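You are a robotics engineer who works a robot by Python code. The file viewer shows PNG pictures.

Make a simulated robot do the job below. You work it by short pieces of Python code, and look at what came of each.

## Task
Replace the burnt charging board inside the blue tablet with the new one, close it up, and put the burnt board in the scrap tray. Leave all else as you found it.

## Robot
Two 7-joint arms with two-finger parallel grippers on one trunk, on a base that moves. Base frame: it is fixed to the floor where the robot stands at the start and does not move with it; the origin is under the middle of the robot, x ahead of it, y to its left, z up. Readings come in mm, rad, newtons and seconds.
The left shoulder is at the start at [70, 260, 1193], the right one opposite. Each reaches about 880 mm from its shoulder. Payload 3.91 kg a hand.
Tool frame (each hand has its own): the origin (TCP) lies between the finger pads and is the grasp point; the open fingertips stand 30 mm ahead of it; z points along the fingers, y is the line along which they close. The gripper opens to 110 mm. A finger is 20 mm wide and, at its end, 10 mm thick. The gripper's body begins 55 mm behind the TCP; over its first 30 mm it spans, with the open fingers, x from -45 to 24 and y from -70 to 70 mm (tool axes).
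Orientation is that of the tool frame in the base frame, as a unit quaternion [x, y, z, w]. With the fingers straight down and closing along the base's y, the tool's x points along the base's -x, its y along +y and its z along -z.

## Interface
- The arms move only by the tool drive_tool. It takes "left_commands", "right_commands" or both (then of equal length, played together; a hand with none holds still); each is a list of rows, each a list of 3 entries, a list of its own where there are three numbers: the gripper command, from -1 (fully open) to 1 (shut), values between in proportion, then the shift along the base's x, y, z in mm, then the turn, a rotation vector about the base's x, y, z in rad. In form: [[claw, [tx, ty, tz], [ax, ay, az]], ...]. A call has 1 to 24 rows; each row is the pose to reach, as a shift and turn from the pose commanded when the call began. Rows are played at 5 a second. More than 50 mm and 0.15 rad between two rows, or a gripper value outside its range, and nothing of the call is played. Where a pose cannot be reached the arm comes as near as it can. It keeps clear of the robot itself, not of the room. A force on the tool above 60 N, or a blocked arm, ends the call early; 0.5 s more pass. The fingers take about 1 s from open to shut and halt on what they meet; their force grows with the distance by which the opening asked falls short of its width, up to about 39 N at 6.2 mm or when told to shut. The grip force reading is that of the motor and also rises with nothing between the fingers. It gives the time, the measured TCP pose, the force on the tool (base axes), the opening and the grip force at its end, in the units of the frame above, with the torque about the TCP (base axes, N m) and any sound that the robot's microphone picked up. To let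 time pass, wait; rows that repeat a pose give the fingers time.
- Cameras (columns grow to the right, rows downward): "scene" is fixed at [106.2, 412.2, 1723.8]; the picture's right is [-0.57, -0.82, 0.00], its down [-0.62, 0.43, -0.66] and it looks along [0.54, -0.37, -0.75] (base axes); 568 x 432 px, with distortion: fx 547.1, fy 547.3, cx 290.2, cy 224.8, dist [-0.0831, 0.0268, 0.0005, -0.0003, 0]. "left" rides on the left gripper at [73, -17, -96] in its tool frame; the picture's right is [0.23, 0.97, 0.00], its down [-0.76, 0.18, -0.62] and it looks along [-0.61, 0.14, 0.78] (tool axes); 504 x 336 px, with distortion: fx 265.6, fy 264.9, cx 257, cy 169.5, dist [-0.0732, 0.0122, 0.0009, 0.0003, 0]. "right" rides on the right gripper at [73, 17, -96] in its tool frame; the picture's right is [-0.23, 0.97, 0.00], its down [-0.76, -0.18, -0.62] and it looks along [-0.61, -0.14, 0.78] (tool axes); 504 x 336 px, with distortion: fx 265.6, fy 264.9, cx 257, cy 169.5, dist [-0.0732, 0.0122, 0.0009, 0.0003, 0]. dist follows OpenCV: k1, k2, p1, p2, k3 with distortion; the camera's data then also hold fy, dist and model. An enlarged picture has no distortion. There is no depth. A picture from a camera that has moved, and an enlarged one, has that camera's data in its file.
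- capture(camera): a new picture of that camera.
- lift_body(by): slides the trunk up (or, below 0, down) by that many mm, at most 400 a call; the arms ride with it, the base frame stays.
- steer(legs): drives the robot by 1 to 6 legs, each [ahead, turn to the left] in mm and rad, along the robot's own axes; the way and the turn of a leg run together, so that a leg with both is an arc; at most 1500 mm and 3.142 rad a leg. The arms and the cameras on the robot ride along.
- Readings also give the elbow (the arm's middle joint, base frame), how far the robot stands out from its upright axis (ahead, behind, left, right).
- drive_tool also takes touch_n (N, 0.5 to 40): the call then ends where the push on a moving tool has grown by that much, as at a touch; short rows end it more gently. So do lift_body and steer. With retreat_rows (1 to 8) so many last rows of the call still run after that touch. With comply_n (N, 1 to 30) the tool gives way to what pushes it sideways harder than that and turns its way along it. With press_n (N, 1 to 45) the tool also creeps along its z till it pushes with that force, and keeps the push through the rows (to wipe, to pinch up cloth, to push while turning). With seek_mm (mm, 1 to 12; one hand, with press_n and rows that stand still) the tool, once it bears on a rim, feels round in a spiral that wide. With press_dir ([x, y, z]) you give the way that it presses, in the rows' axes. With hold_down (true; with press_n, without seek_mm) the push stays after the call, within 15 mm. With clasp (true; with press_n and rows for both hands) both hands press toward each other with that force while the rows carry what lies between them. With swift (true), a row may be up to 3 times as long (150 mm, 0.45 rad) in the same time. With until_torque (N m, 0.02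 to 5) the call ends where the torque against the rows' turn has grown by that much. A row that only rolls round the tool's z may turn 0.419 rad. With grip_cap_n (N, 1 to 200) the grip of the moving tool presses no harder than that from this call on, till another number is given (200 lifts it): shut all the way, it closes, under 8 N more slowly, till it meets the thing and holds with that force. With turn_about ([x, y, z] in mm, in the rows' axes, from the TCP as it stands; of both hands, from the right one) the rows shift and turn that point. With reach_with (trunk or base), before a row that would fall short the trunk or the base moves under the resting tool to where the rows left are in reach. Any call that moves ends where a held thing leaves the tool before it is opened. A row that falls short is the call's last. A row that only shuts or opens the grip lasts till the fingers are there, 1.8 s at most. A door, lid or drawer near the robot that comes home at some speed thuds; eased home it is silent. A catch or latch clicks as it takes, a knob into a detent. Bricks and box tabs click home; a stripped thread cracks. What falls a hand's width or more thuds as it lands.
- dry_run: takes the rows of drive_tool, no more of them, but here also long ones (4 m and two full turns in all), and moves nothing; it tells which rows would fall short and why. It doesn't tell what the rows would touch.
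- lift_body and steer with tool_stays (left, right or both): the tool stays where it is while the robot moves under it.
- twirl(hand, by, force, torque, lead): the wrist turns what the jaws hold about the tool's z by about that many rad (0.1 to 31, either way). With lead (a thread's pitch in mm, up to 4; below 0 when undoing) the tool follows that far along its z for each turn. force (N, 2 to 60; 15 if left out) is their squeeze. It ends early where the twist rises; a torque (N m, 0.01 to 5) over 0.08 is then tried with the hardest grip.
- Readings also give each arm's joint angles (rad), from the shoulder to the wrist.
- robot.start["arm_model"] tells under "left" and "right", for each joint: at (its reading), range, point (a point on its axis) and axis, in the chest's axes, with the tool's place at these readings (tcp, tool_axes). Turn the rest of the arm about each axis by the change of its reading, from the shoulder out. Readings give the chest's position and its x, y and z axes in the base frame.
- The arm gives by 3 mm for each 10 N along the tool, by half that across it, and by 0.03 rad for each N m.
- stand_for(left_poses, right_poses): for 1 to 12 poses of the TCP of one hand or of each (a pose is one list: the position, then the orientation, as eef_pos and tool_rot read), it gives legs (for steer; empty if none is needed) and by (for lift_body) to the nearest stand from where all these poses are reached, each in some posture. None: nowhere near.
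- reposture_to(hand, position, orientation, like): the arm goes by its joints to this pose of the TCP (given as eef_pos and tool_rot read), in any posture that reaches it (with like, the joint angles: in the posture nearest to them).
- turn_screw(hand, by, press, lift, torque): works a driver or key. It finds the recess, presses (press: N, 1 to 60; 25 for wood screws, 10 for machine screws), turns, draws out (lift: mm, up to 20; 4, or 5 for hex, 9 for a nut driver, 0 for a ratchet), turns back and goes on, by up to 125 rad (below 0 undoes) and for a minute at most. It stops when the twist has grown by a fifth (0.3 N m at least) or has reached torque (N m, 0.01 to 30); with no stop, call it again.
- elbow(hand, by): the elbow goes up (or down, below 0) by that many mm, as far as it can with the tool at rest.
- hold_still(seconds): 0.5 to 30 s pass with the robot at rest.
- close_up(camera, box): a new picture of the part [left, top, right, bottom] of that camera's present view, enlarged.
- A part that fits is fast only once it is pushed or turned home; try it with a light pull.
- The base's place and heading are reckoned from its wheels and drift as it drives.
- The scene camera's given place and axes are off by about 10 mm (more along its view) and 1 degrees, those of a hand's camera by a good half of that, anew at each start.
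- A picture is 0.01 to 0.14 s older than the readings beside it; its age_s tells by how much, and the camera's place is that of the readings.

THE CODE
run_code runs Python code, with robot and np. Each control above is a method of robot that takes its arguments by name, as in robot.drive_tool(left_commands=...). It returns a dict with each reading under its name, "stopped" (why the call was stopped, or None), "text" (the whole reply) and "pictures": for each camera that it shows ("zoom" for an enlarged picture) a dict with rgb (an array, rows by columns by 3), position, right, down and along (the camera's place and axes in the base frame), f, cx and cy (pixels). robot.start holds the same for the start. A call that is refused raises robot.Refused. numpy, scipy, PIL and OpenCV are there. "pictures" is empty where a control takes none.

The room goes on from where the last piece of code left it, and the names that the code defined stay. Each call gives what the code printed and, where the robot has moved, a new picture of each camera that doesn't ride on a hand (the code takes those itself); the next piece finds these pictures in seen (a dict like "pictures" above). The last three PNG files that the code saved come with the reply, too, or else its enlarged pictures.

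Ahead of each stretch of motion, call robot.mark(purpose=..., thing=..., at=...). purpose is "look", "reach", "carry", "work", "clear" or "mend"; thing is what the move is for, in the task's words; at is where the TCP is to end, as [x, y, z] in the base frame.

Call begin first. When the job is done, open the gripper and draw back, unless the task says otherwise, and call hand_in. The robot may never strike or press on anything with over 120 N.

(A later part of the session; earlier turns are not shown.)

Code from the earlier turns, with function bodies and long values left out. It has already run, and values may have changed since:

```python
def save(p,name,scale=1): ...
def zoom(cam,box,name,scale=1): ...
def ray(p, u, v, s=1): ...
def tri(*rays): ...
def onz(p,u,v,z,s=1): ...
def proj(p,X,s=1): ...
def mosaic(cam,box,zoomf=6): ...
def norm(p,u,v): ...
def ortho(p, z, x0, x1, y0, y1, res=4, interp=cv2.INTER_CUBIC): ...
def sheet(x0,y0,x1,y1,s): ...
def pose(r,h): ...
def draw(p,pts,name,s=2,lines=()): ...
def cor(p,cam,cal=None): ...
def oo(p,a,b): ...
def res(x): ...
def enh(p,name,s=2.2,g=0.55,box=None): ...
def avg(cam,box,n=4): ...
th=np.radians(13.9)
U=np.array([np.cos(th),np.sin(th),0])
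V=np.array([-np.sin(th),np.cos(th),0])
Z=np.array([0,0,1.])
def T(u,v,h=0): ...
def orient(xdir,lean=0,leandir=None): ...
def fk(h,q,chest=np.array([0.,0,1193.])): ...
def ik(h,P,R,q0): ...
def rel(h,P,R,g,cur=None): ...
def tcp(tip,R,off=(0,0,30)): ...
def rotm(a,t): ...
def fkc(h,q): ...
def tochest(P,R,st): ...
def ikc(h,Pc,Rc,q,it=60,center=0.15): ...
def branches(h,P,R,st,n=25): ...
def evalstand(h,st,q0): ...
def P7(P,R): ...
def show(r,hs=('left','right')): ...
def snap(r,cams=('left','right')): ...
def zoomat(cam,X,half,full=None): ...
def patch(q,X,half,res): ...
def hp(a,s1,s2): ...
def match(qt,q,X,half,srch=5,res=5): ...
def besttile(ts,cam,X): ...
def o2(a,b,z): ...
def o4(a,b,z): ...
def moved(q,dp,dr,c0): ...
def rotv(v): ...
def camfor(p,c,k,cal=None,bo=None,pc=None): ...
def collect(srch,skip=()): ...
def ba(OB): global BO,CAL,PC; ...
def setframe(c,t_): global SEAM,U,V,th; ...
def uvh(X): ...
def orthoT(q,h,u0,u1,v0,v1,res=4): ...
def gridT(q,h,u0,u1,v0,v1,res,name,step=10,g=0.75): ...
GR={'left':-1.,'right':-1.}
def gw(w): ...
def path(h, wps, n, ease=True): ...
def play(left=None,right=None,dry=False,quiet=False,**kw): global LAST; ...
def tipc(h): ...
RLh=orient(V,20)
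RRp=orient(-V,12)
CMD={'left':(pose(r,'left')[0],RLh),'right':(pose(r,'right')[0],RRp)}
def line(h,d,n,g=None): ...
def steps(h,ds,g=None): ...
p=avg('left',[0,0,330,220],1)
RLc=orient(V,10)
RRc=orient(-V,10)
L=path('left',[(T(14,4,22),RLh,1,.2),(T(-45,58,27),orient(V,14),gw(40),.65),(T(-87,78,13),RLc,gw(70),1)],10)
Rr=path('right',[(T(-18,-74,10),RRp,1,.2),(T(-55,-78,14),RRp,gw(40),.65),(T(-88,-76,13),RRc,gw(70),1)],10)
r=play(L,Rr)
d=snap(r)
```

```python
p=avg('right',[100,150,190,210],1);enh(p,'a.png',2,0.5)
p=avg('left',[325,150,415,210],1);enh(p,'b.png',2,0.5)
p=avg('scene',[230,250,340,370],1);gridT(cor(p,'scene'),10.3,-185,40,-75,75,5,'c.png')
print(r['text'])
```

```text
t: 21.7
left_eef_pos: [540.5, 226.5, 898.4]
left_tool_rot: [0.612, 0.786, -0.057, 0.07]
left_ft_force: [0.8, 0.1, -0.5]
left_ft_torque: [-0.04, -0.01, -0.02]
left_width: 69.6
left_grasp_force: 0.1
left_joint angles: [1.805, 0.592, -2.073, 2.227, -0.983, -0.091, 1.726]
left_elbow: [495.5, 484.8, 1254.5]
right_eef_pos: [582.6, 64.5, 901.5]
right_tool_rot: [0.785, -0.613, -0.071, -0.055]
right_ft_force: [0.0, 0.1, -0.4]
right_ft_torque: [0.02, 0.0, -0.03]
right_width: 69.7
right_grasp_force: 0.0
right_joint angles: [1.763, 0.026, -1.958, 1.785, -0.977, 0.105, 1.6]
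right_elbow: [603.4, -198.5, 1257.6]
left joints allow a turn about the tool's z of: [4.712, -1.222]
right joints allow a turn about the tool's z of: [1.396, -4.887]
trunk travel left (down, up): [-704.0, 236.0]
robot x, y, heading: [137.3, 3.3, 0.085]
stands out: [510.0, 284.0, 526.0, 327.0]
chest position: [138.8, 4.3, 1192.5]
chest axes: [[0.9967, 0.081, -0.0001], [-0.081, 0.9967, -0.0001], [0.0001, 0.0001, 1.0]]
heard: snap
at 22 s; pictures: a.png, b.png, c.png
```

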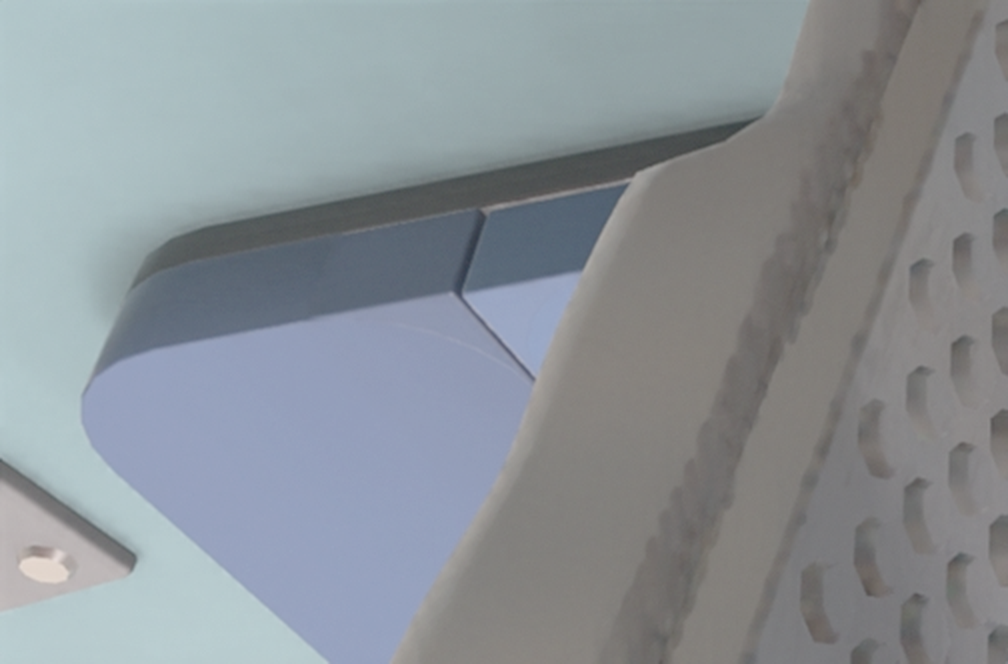

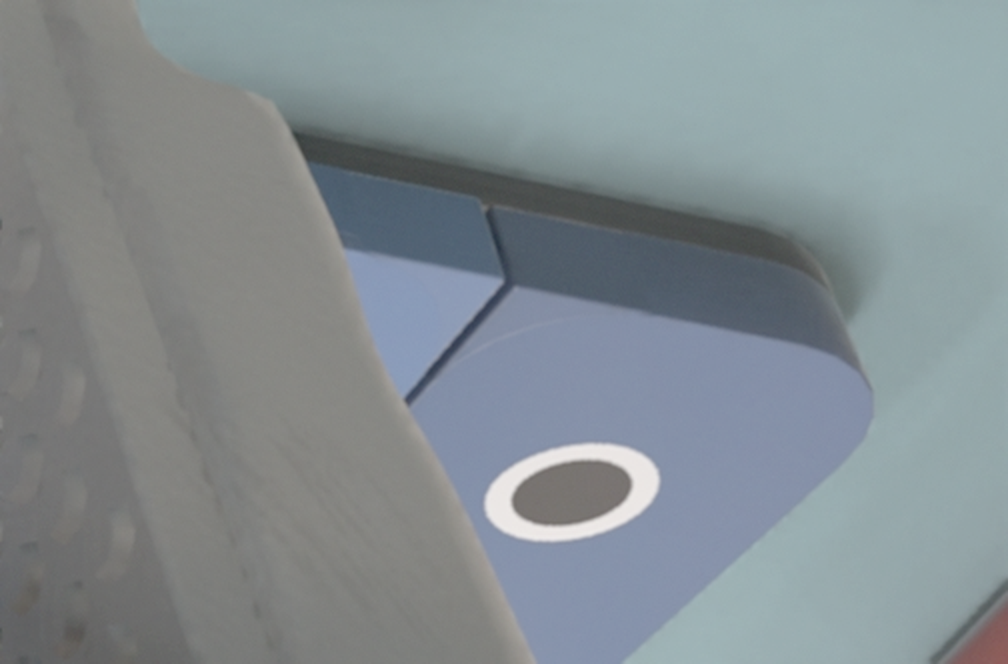

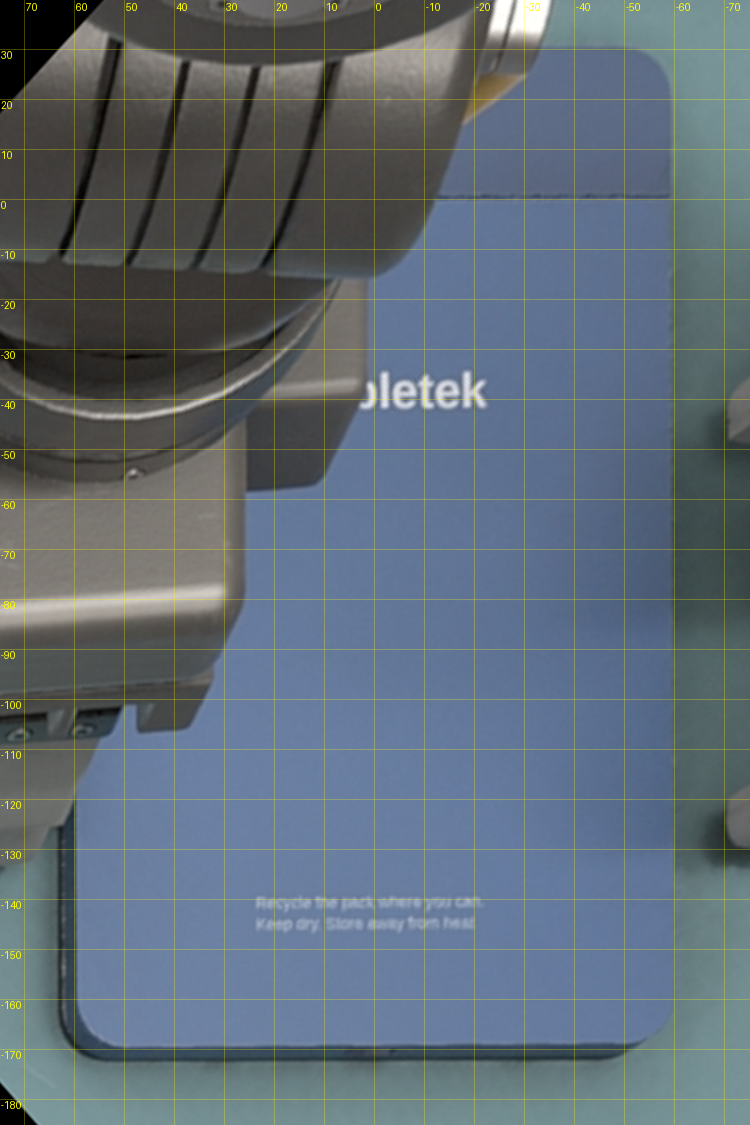

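```python
def sync(r,hs=('left','right')):
    for h in hs: CMD[h]=pose(r,h)
sync(r)
L=path('left',[(T(-87,70.8,4.0),RLc,gw(70))],3);Rr=path('right',[(T(-87,-70.2,4.0),RRc,gw(70))],3)
r=play(L,Rr)
def both(ds,n=8,**kw):
    mid=(tipc('left')+tipc('right'))/2-CMD['right'][0]
    return play(steps('left',ds),steps('right',ds),clasp=True,press_n=n,turn_about=[float(a) for a in mid],**kw)
robot.mark(purpose='carry',thing='back cover of the blue tablet',at=[float(a) for a in CMD['left'][0]+8*Z])
r=both([(0,0,0),(0,0,0),(0,0,0),(0,0,2),(0,0,5),(0,0,8)])
p=avg('right',[90,70,430,230],1);enh(p,'a.png',2,0.6)
p=avg('left',[90,70,430,230],1);enh(p,'b.png',2,0.6)
```

```text
t 22.7 stopped: None
  left [543.1 219.  892.3] tip uvh [-86.19  71.06   2.35] F uvz [ 0.1  -0.44 -0.5 ] M [0.0, -0.01, -0.03] w 69.6 0.0 q [ 1.79  0.56 -2.07  2.21 -0.98 -0.1   1.73]
  right [579.9  71.2 894.5] tip uvh [-86.18 -70.91   4.55] F uvz [-0.41  0.82 -0.4 ] M [0.0, -0.03, 0.02] w 69.7 0.0 q [ 1.75  0.   -1.96  1.77 -0.98  0.09  1.61]
   left joints allow a turn about the tool's z of : [4.712, -1.222]
   right joints allow a turn about the tool's z of : [1.396, -4.887]
  cmd left [-87.   70.8   4. ] rot err [ 0.13 -0.15 -0.04]
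  cmd right [-87.  -70.2   4. ] rot err [ 0.01 -0.25  0.02]
t 24.4 stopped: None
  left [543.9 214.7 898.6] tip uvh [-86.48  66.91   8.61] F uvz [ 0.27 -0.58  0.2 ] M [0.03, 0.03, -0.01] w 69.6 0.1 q [ 1.8   0.55 -2.06  2.21 -1.   -0.09  1.76]
  right [579.7  75.5 902.5] tip uvh [-85.52 -66.84  12.53] F uvz [-0.53 -0.49  0.4 ] M [-0.01, -0.02, 0.02] w 69.7 0.1 q [ 1.76 -0.01 -1.95  1.76 -0.99  0.11  1.62]
   left joints allow a turn about the tool's z of : [4.712, -1.222]
   right joints allow a turn about the tool's z of : [1.396, -4.887]
  cmd left [-86.59  66.73   8.61] rot err [ 0.52 -0.03 -0.2 ]
  cmd right [-85.38 -66.58  12.43] rot err [-0.36  0.04 -0.04]
at 24 s; pictures: scene, a.png, b.png
```

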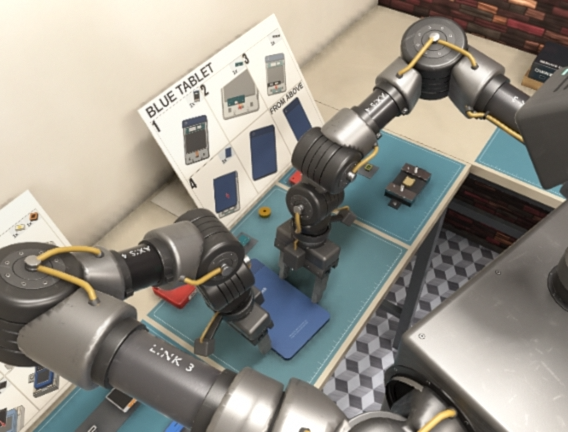

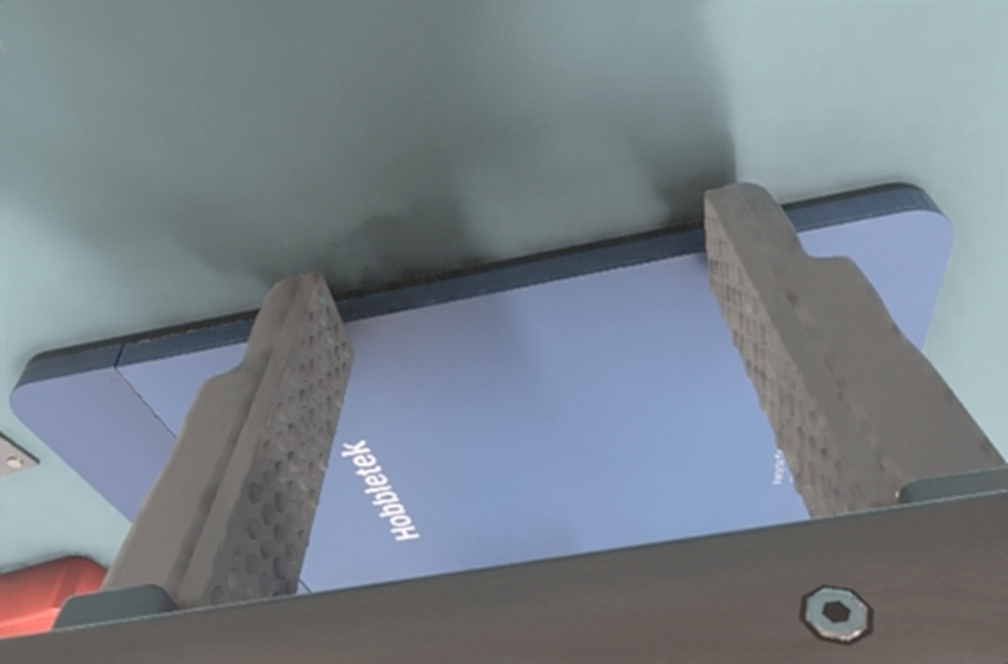

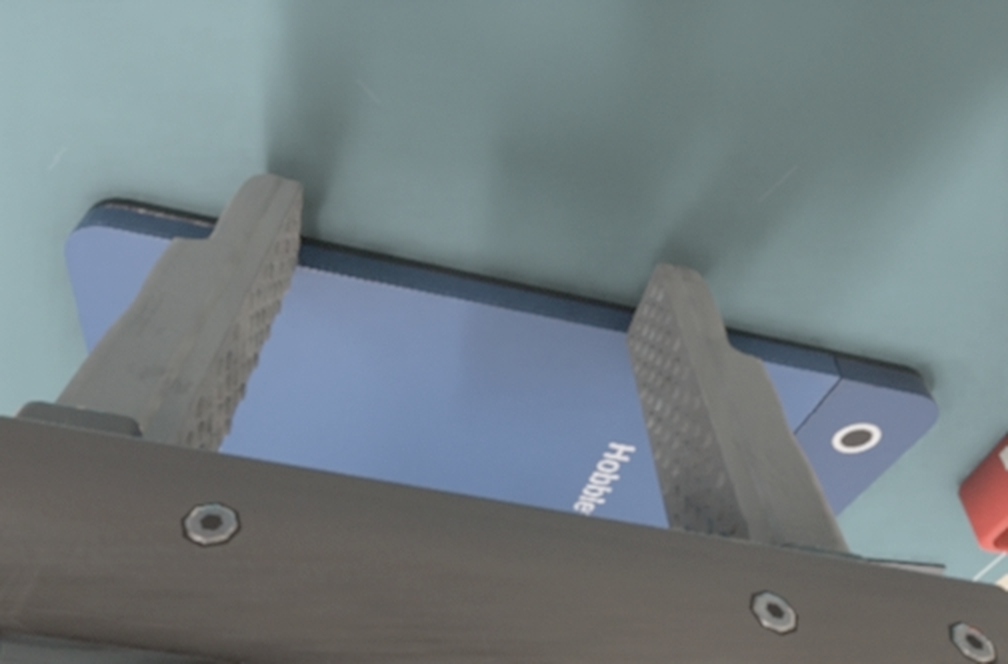

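```python
p=avg('left',[95,100,185,160],1);enh(p,'a.png',2,0.5)
p=avg('right',[340,95,430,155],1);enh(p,'b.png',2,0.5)
p=avg('scene',[230,250,340,370],1);gridT(cor(p,'scene'),10.3,-185,40,-75,75,5,'c.png')
print(r['text'])
```

```text
t: 24.4
left_eef_pos: [543.9, 214.7, 898.6]
left_tool_rot: [0.615, 0.784, -0.05, 0.066]
left_ft_force: [0.4, -0.5, 0.2]
left_ft_torque: [0.03, 0.03, -0.01]
left_width: 69.6
left_grasp_force: 0.1
left_joint angles: [1.805, 0.546, -2.059, 2.213, -0.997, -0.087, 1.756]
left_elbow: [503.6, 469.8, 1258.4]
right_eef_pos: [579.7, 75.5, 902.5]
right_tool_rot: [0.785, -0.614, -0.067, -0.051]
right_ft_force: [-0.4, -0.6, 0.4]
right_ft_torque: [-0.01, -0.02, 0.02]
right_width: 69.7
right_grasp_force: 0.1
right_joint angles: [1.759, -0.007, -1.948, 1.765, -0.993, 0.11, 1.616]
right_elbow: [600.6, -188.9, 1253.0]
left joints allow a turn about the tool's z of: [4.712, -1.222]
right joints allow a turn about the tool's z of: [1.396, -4.887]
trunk travel left (down, up): [-704.0, 236.0]
robot x, y, heading: [137.3, 3.3, 0.085]
stands out: [507.0, 284.0, 510.0, 325.0]
chest position: [139.0, 4.1, 1192.6]
chest axes: [[0.9967, 0.081, -0.0002], [-0.081, 0.9967, 0.0002], [0.0003, -0.0001, 1.0]]
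at 24 s; pictures: a.png, b.png, c.png
```

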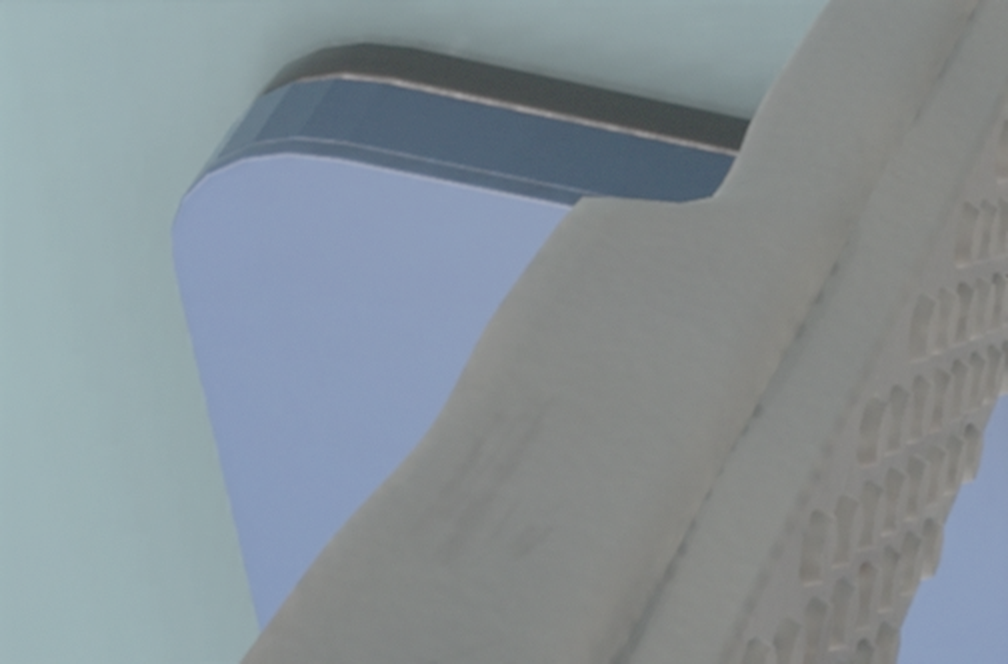

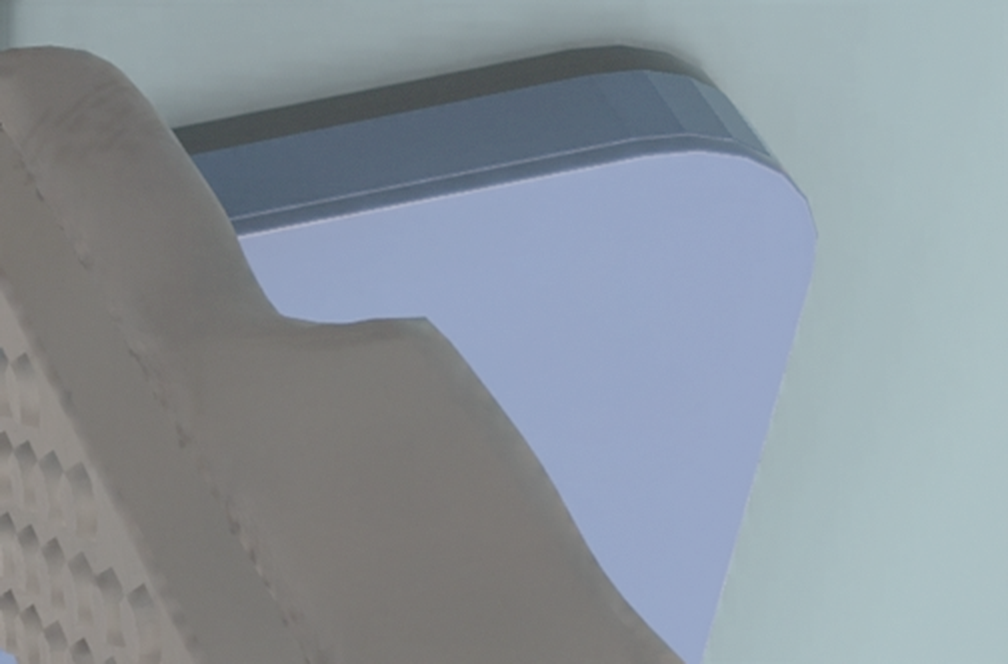

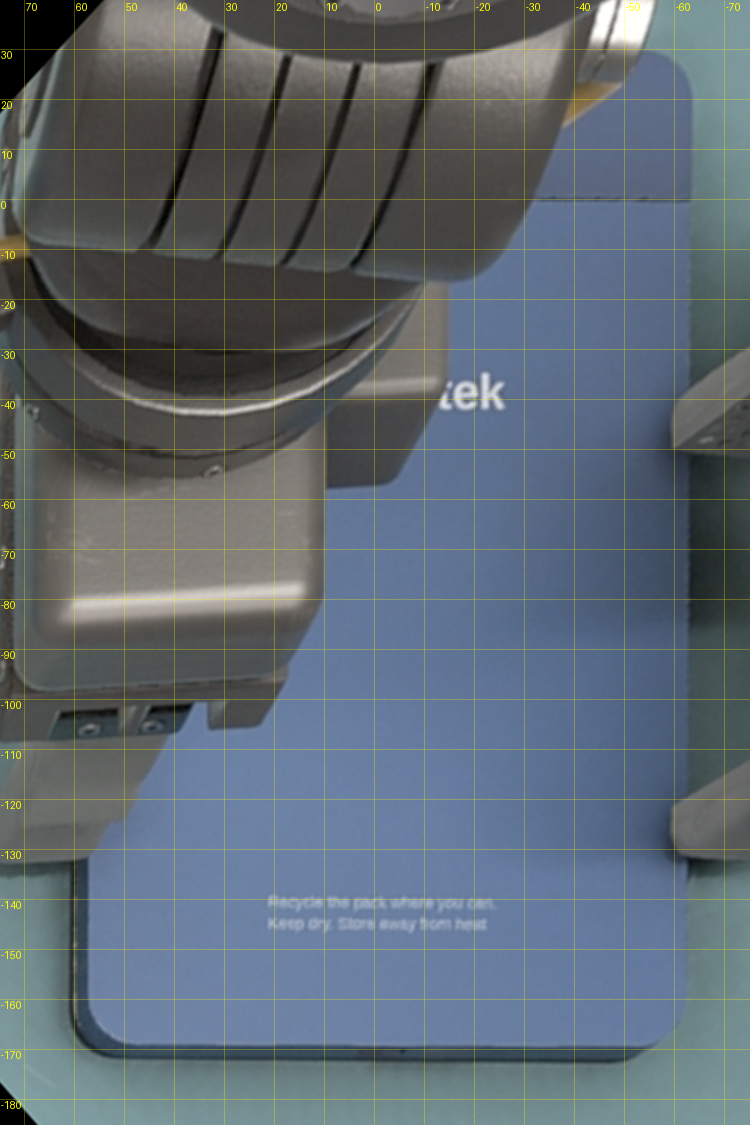

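```python
r=robot.hold_still(seconds=0.5);show(r)
setframe(T(-0.1,-3.5),th-np.radians(0.35))
RLc=orient(V,10);RRc=orient(-V,10)
sync(r)
robot.mark(purpose='mend',thing='back cover of the blue tablet',at=[float(a) for a in tcp(T(-87,70,4.3),RLc)])
L=path('left',[(T(-87,73,8),RLc,gw(70),.5),(T(-87,71,4.0),RLc,gw(70),1)],5);Rr=path('right',[(T(-87,-73,11.5),RRc,gw(70),.5),(T(-87,-71,3.6),RRc,gw(70),1)],5)
r=play(L,Rr)
```

```text
t 24.9 stopped: None
  left [543.9 214.9 898.5] tip uvh [-86.44  67.02   8.53] F uvz [-0.75  0.29 -0.4 ] M [-0.01, -0.02, 0.03] w 69.6 0.1 q [ 1.8   0.55 -2.06  2.21 -1.   -0.09  1.75]
  right [579.7  76.  902.6] tip uvh [-85.39 -66.27  12.64] F uvz [-0.66  0.68 -0.5 ] M [0.02, -0.02, 0.03] w 69.7 0.1 q [ 1.76 -0.01 -1.95  1.76 -0.99  0.11  1.62]
   left_mean force : [-0.04, -0.07, 0.19]
   right_mean force : [0.37, 0.06, -0.23]
t 26.4 stopped: None
  left [542.9 215.7 895.7] tip uvh [-87.74  70.85   5.75] F uvz [-0.34 -0.12 -0.5 ] M [-0.01, 0.0, 0.01] w 69.6 0.1 q [ 1.79  0.56 -2.06  2.21 -0.99 -0.09  1.74]
  right [578.8  68.  892.7] tip uvh [-87.51 -70.74   2.76] F uvz [-0.22  0.36 -0.2 ] M [0.03, -0.01, 0.03] w 69.7 0.1 q [ 1.74  0.01 -1.96  1.78 -0.98  0.07  1.61]
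   left joints allow a turn about the tool's z of : [4.712, -1.222]
   right joints allow a turn about the tool's z of : [1.396, -4.887]
  cmd left [-87.  71.   4.] rot err [-0.    0.23  0.21]
  cmd right [-87.  -71.    3.6] rot err [ 0.06 -0.12 -0.04]
at 26 s; pictures: scene
```

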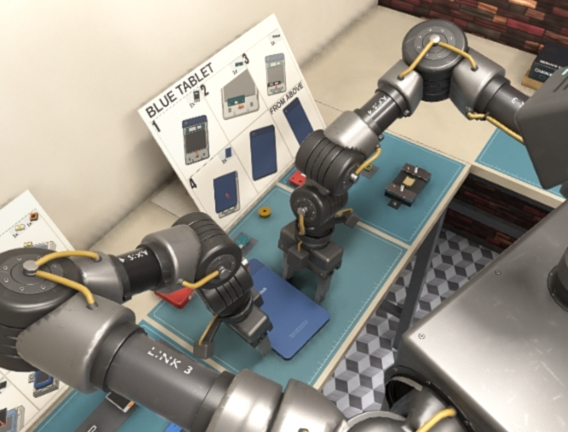

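```python
r=play(steps('left',[(0,-.5,-2),(0,-2.5,-2),(0,-4.5,-2)]),steps('right',[(0,.5,.5),(0,2.5,.5),(0,4.5,.5)]))
p=avg('right',[90,70,430,230],1);enh(p,'a.png',2,0.6)
p=avg('left',[90,70,430,230],1);enh(p,'b.png',2,0.6)
p=zoomat('scene',T(-87,-60,5),60);enh(p,'c.png',2,.7)
```

```text
t 27.4 stopped: None
  left [544.6 214.7 891.4] tip uvh [-86.34  69.69   1.41] F uvz [-0.36  6.98 -0.4 ] M [0.21, 0.07, 0.0] w 69.6 0.1 q [ 1.78  0.55 -2.06  2.2  -0.99 -0.09  1.74]
  right [579.3  70.1 891.9] tip uvh [-86.55 -68.98   1.93] F uvz [-0.68 -6.21  0.  ] M [-0.2, -0.06, 0.12] w 69.7 0.1 q [ 1.74  0.   -1.96  1.77 -0.99  0.08  1.61]
   left joints allow a turn about the tool's z of : [4.712, -1.222]
   right joints allow a turn about the tool's z of : [1.396, -4.887]
  cmd left [-87.   66.5   2. ] rot err [0.4  0.36 0.11]
  cmd right [-87.  -66.5   4.1] rot err [-0.26 -0.16 -0.03]
at 27 s; pictures: scene, a.png, b.png, c.png
```

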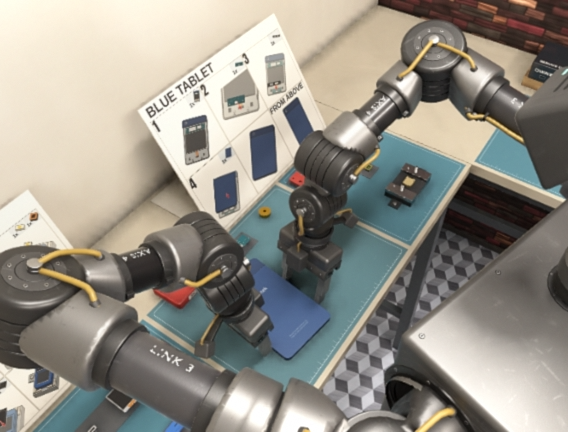

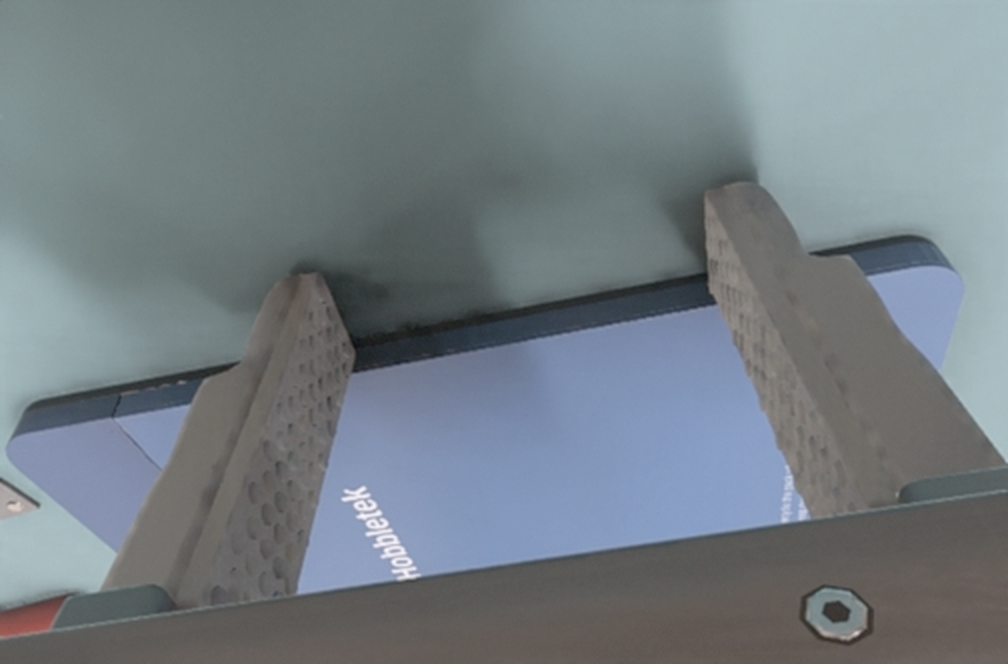

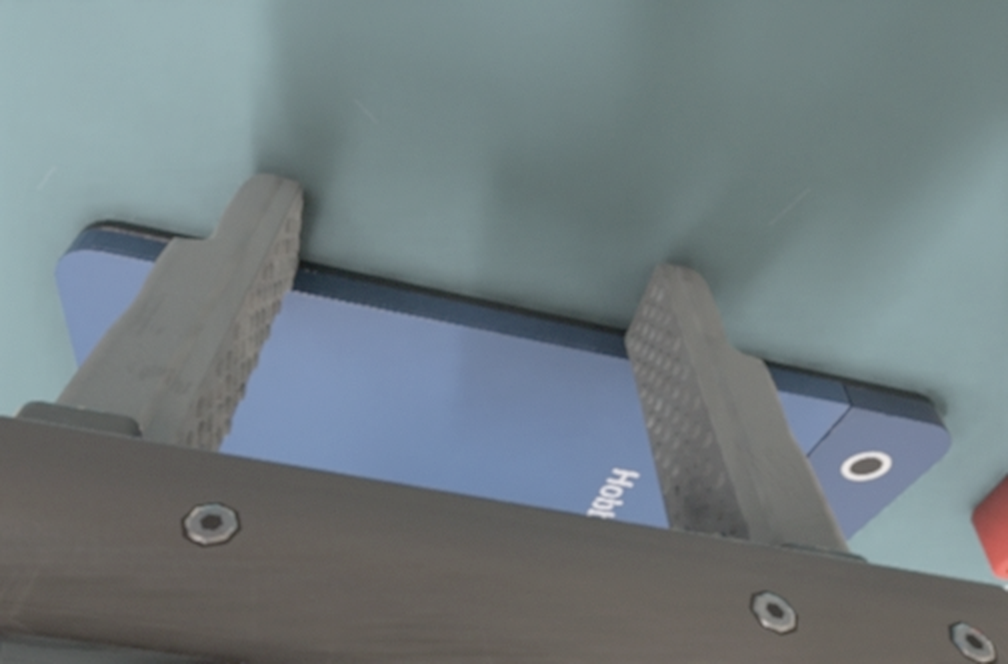

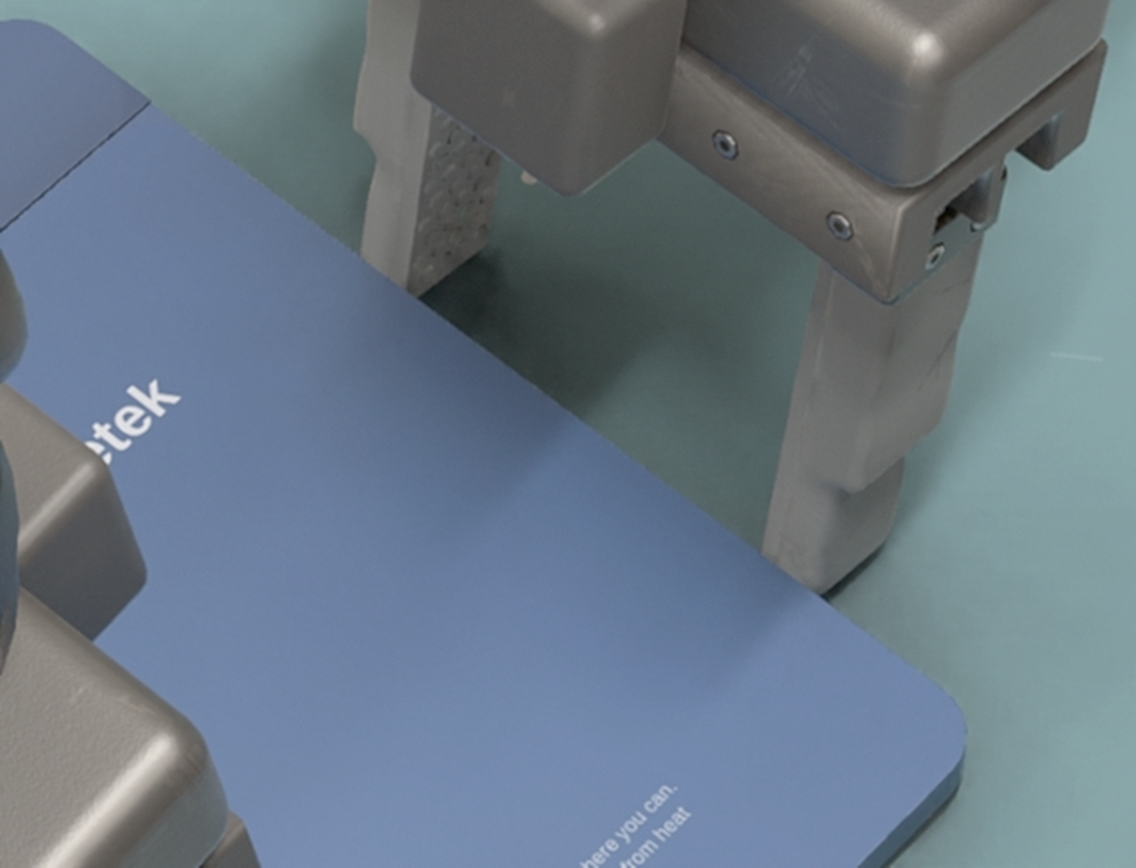

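```python
robot.mark(purpose='carry',thing='back cover of the blue tablet',at=[float(a) for a in CMD['left'][0]+6*Z])
r=play(steps('left',[(0,-.4,1.5),(0,-.7,3),(0,-.7,4.5),(0,-.7,6)]),steps('right',[(0,.4,1),(0,.7,2.3),(0,.7,3.6),(0,.7,5)]))
p=avg('right',[90,70,430,230],1);enh(p,'a.png',2,0.6)
p=avg('left',[90,70,430,230],1);enh(p,'b.png',2,0.6)
```

```text
t 28.7 stopped: None
  left [545.2 210.4 900.1] tip uvh [-86.75  65.24  10.14] F uvz [ 0.37 -0.19 -0.3 ] M [0.0, -0.03, -0.03] w 69.6 0.0 q [ 1.8   0.54 -2.05  2.21 -1.   -0.08  1.76]
  right [576.1  71.8 897.5] tip uvh [-89.3  -66.53   7.54] F uvz [ 0.27 -0.58  0.6 ] M [-0.02, -0.02, 0.03] w 69.7 0.1 q [ 1.75  0.   -1.95  1.78 -1.    0.09  1.62]
   left joints allow a turn about the tool's z of : [4.712, -1.222]
   right joints allow a turn about the tool's z of : [1.396, -4.887]
  cmd left [-87.   65.8   8. ] rot err [0.17 0.25 0.12]
  cmd right [-87.  -65.8   9.1] rot err [-0.19 -0.07 -0.03]
at 29 s; pictures: scene, a.png, b.png
```

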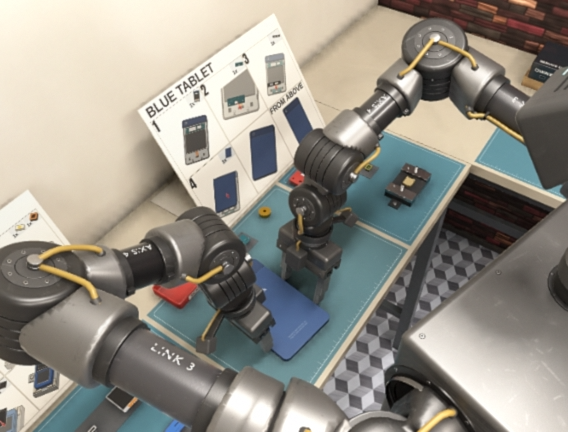

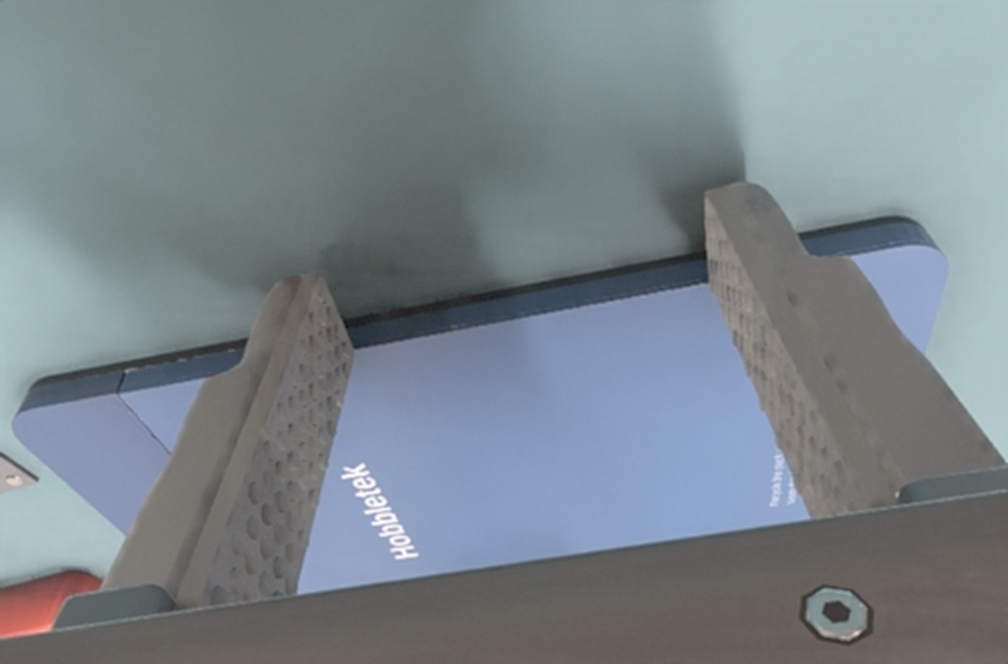

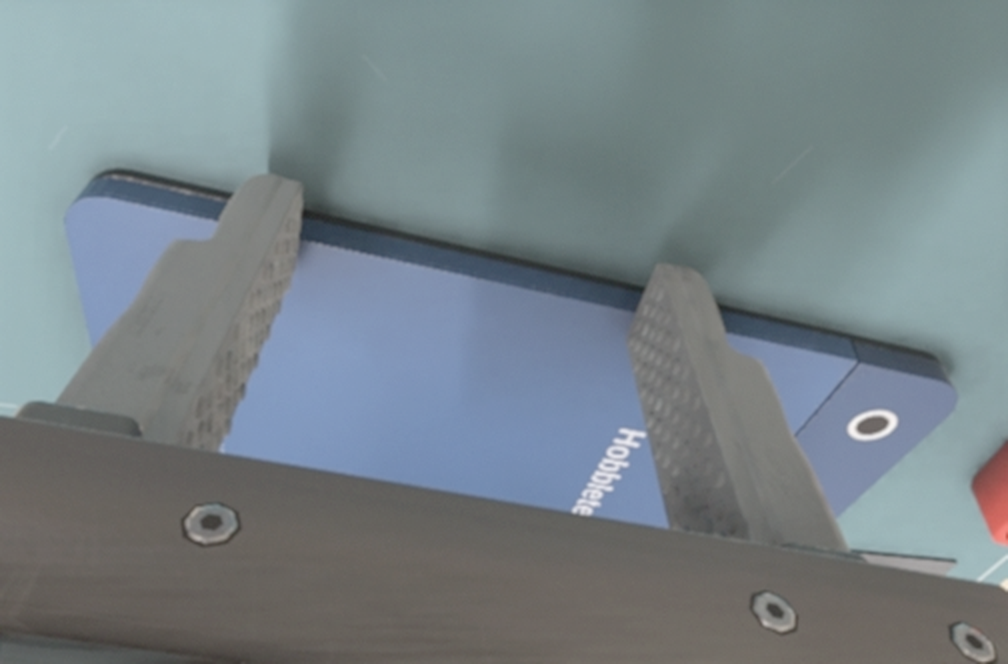

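```python
p=avg('scene',[230,250,340,370],1);gridT(cor(p,'scene'),10.3,-185,40,-75,75,5,'c.png')
W0=28
def padpose(h,u,v,hh,lean=22,w=W0):
    # tip centre and orientation for the outer finger's pad edge at (u,v,hh)
    s=1 if h=='left' else -1
    R=orient(U,lean,s*V)
    return T(u,v,hh)-R.apply([0,-s*w/2,0]),R
def padpos(r,h):
    s=1 if h=='left' else -1;P,R=pose(r,h);return uvh(P+R.apply([0,-s*r[h+'_width']/2,30]))
ST=[138.8,4.2,0.081,1192.5]
KP={'left':[('hold',*padpose('left',15,26,14)),('clasp',*padpose('left',-87,60,6)),('park',*padpose('left',-125,-80,4))],
    'right':[('clasp',*padpose('right',-87,-60,6)),('park',*padpose('right',-125,-200,4))]}
print(evalstand('left',ST,[1.8,.5,-2,2,-1,0,.1]));print(evalstand('right',ST,[1.75,0,-2,1.8,-1,.1,.1]))
for h in KP:
    for n,tip,R in KP[h]: print(h,n,uvh(tip),robot.dry_run(**{h+'_commands':[rel(h,tcp(tip,R),R,0)]})['text'])
```

```text
hold 0/0.57/0.44 | clasp 0/0.29/0.42 | park 0/0.38/0.42
clasp 0/0.52/0.44 | park 0/0.42/0.45
left hold [15.   13.02 19.24] every row is in reach
left clasp [-87.    47.02  11.24] every row is in reach
left park [-125.    -92.98    9.24] every row is in reach
right clasp [-87.   -47.02  11.24] every row is in reach
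right park [-125.   -187.02    9.24] every row is in reach
at 29 s; pictures: scene, c.png
```

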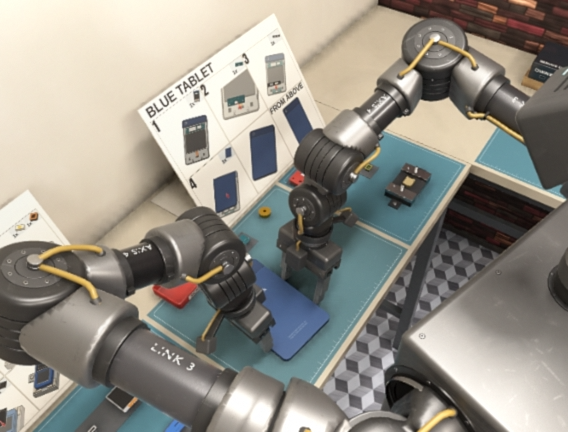

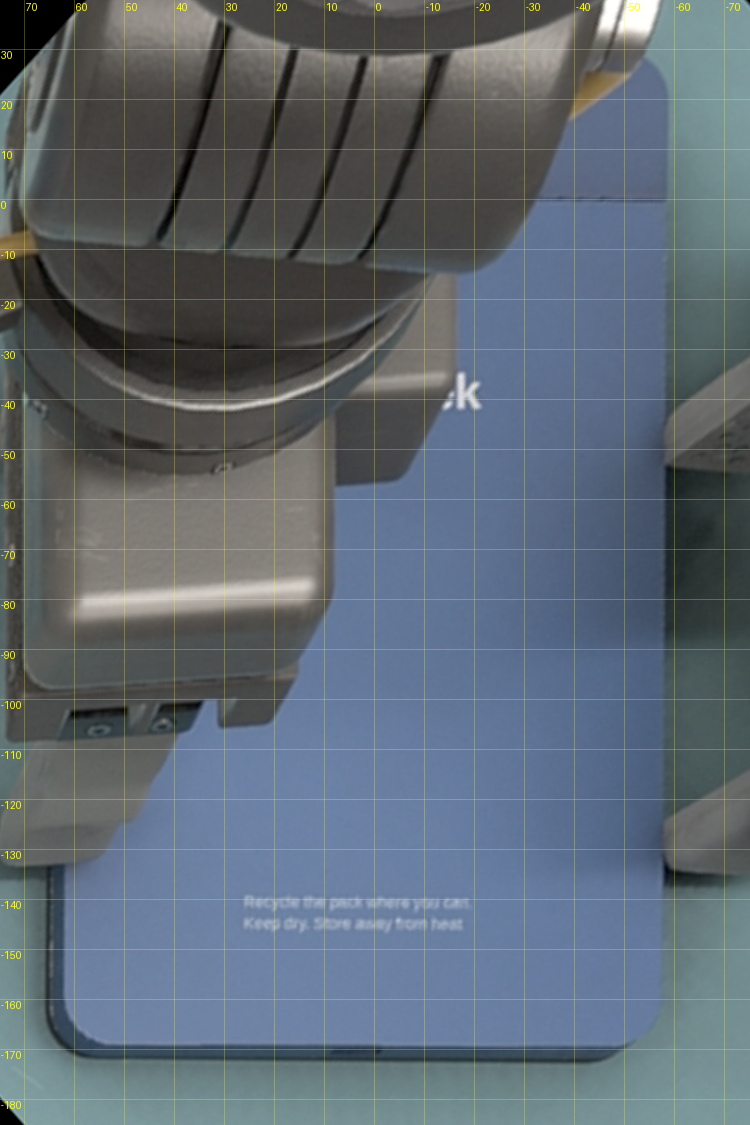

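```python
setframe(T(0,0.9),th-np.radians(0.5))
sync(r)
tL,RL_=padpose('left',15.5,24,19);tR,RR_=padpose('right',-85,-67,9)
L=path('left',[(T(-75,68,26),orient(V+.25*U,12,V),gw(60),.2),(T(-12,50,32),orient(.5*V+U,19,V),gw(W0),.68),(tL,RL_,gw(W0),1)],17)
Rr=path('right',[(T(-90,-76,22),orient(-V+.25*U,12,-V),gw(60),.2),(T(-88,-72,25),orient(-.5*V+U,19,-V),gw(W0),.68),(tR,RR_,gw(W0),1)],17)
t_=play(L,Rr,dry=True)
if 'every row' in t_:
    robot.mark(purpose='mend',thing='back cover of the blue tablet',at=[float(a) for a in Rr[-1][0]])
    r=play(L,Rr);print(padpos(r,'left'),padpos(r,'right'))
    d=snap(r);save(d['left'],'a.png',2);save(d['right'],'b.png',2)
```

```text
every row is in reach
Traceback (most recent call last):
  File "code39", line 9, in <module>
    r=play(L,Rr);print(padpos(r,'left'),padpos(r,'right'))
  File "code27", line 22, in play
    r=robot.drive_tool(**args,**kw)
Refused: row 8 steps farther than a row can; nothing moved
at 29 s; pictures: scene
```

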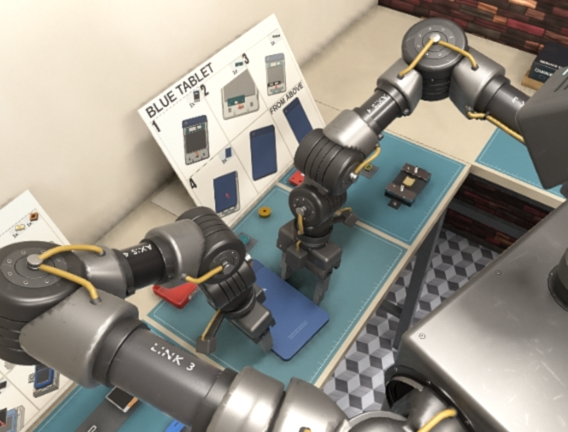

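```python
def maxstep(h,L):
    a=[CMD[h]]+L;return max(np.linalg.norm(a[i+1][0]-a[i][0]) for i in range(len(L))),max((a[i+1][1]*a[i][1].inv()).magnitude() for i in range(len(L)))
L=path('left',[(T(-75,68,26),orient(V+.25*U,12,V),gw(60),.2),(T(-12,50,32),orient(.5*V+U,19,V),gw(W0),.68),(tL,RL_,gw(W0),1)],20)
Rr=path('right',[(T(-90,-76,22),orient(-V+.25*U,12,-V),gw(60),.2),(T(-88,-72,25),orient(-.5*V+U,19,-V),gw(W0),.68),(tR,RR_,gw(W0),1)],20)
print(maxstep('left',L),maxstep('right',Rr))
r=play(L,Rr);print(padpos(r,'left'),padpos(r,'right'))
d=snap(r);save(d['left'],'a.png',2);save(d['right'],'b.png',2)
```

```text
(np.float64(10.675860363532012), 0.13332167613247853) (np.float64(3.9917626684829273), 0.13480824758806337)
t 33.0 stopped: None
  left [656.8 189.8 910.6] tip uvh [16.44 12.02 22.38] F uvz [ 0.22  0.05 -0.1 ] M [0.01, -0.02, -0.05] w 28.9 0.1 q [ 1.79  0.53 -2.09  1.82 -0.75  0.15 -0.12]
  right [578.5  80.3 902. ] tip uvh [-84.43 -54.2   13.84] F uvz [-0.17 -0.27  0.6 ] M [-0.03, -0.01, 0.02] w 28.6 0.0 q [ 1.8   0.08 -2.09  1.84 -0.64  0.09  0.04]
   left joints allow a turn about the tool's z of : [2.967, -3.142]
   right joints allow a turn about the tool's z of : [3.142, -3.142]
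  cmd left [15.5  11.02 24.24] rot err [-0.11  0.51 -0.25]
  cmd right [-85.   -54.02  14.24] rot err [ 0.3  -0.01  0.31]
[16.45 25.42 16.97] [-84.35 -67.43   8.42]
at 33 s; pictures: scene, a.png, b.png
```

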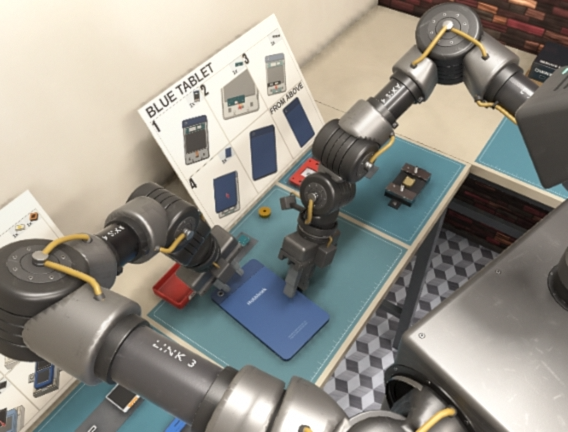

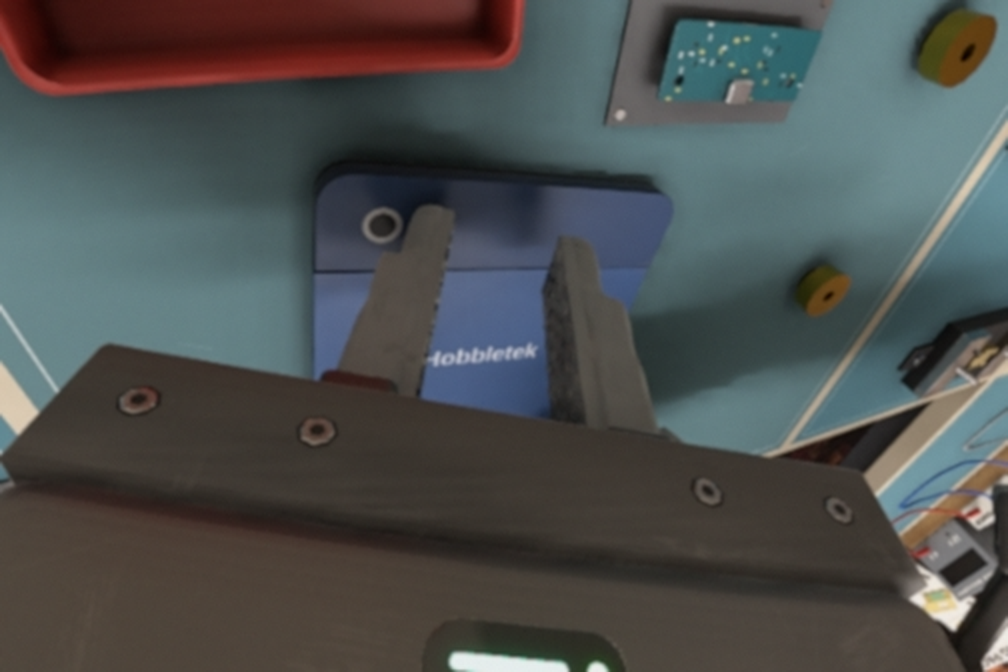

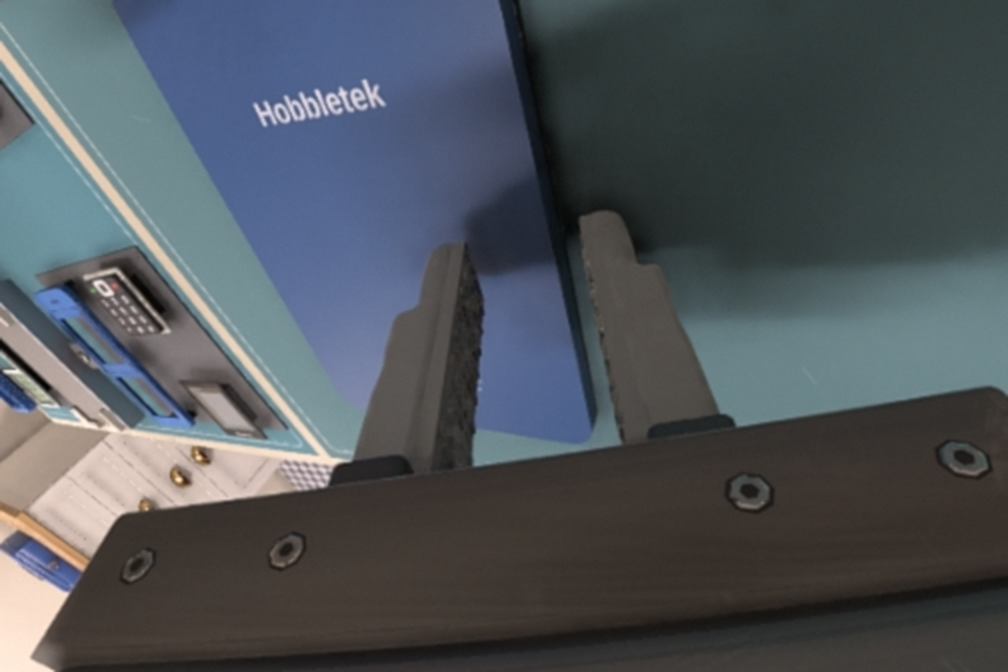

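```python
sync(r);CMD['left']=(CMD['left'][0],RL_);CMD['right']=(CMD['right'][0],RR_)
robot.mark(purpose='work',thing='blue tablet',at=[float(a) for a in CMD['left'][0]-4*Z])
r=play(left=steps('left',[(0,0,-2),(0,0,-3),(0,0,-3),(0,0,-3)]),press_n=35,press_dir=[0,0,-1],hold_down=True)
print(padpos(r,'left'),padpos(r,'right'))
pp=padpos(r,'right');dv=-59.7-pp[1];dh=6.0-pp[2]
robot.mark(purpose='work',thing='back cover of the blue tablet',at=[float(a) for a in CMD['right'][0]+dv*V])
r=play(right=steps('right',[(0,dv*.6,dh),(0,dv+1,dh),(0,dv+4,dh)]));print(padpos(r,'left'),padpos(r,'right'))
p=avg('right',[180,0,400,230],1);enh(p,'a.png',2,0.5)
```

```text
t 34.0 stopped: None
  left [655.6 190.4 907.3] tip uvh [15.77 13.01 19.03] F uvz [-1.76  3.9  33.6 ] M [0.47, 0.29, -0.02] w 27.5 0.1 q [ 1.78  0.52 -2.09  1.81 -0.75  0.14 -0.13]
  right [576.3  81.4 902.5] tip uvh [-86.32 -52.63  14.34] F uvz [ 0.25 -0.68 -0.2 ] M [-0.04, -0.02, 0.02] w 28.6 0.0 q [ 1.8   0.08 -2.09  1.84 -0.64  0.09  0.04]
   left_mean force : [-1.45, 3.42, 29.49]
   left_still pressing with : 35
   right_mean force : [0.27, 0.14, 0.1]
   left joints allow a turn about the tool's z of : [2.967, -3.316]
  cmd left [15.98 10.47  9.49] rot err [ 0.32 -0.12 -0.13]
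  cmd right [-84.41 -54.34  13.78] rot err [ 0.3  -0.01  0.31]
[15.82 25.78 13.94] [-86.24 -65.86   8.92]
t 35.1 stopped: None
  left [655.6 190.2 907.2] tip uvh [15.67 12.87 18.91] F uvz [-0.16  4.15 35.1 ] M [0.5, 0.27, 0.0] w 27.5 0.2 q [ 1.78  0.52 -2.09  1.81 -0.75  0.14 -0.12]
  right [574.3  88.5 900.3] tip uvh [-86.59 -45.38  12.09] F uvz [-0.1  -3.06  0.6 ] M [-0.13, -0.05, 0.0] w 28.9 1.3 q [ 1.79  0.06 -2.08  1.82 -0.65  0.09  0.05]
   left_still pressing with : 35
   right joints allow a turn about the tool's z of : [3.142, -3.142]
  cmd left [15.98 10.47  9.49] rot err [ 0.42 -0.02 -0.26]
  cmd right [-84.41 -44.18  10.87] rot err [ 0.07 -0.1   0.06]
[15.73 25.66 13.85] [-86.56 -58.78   6.67]
at 35 s; pictures: scene, a.png
```

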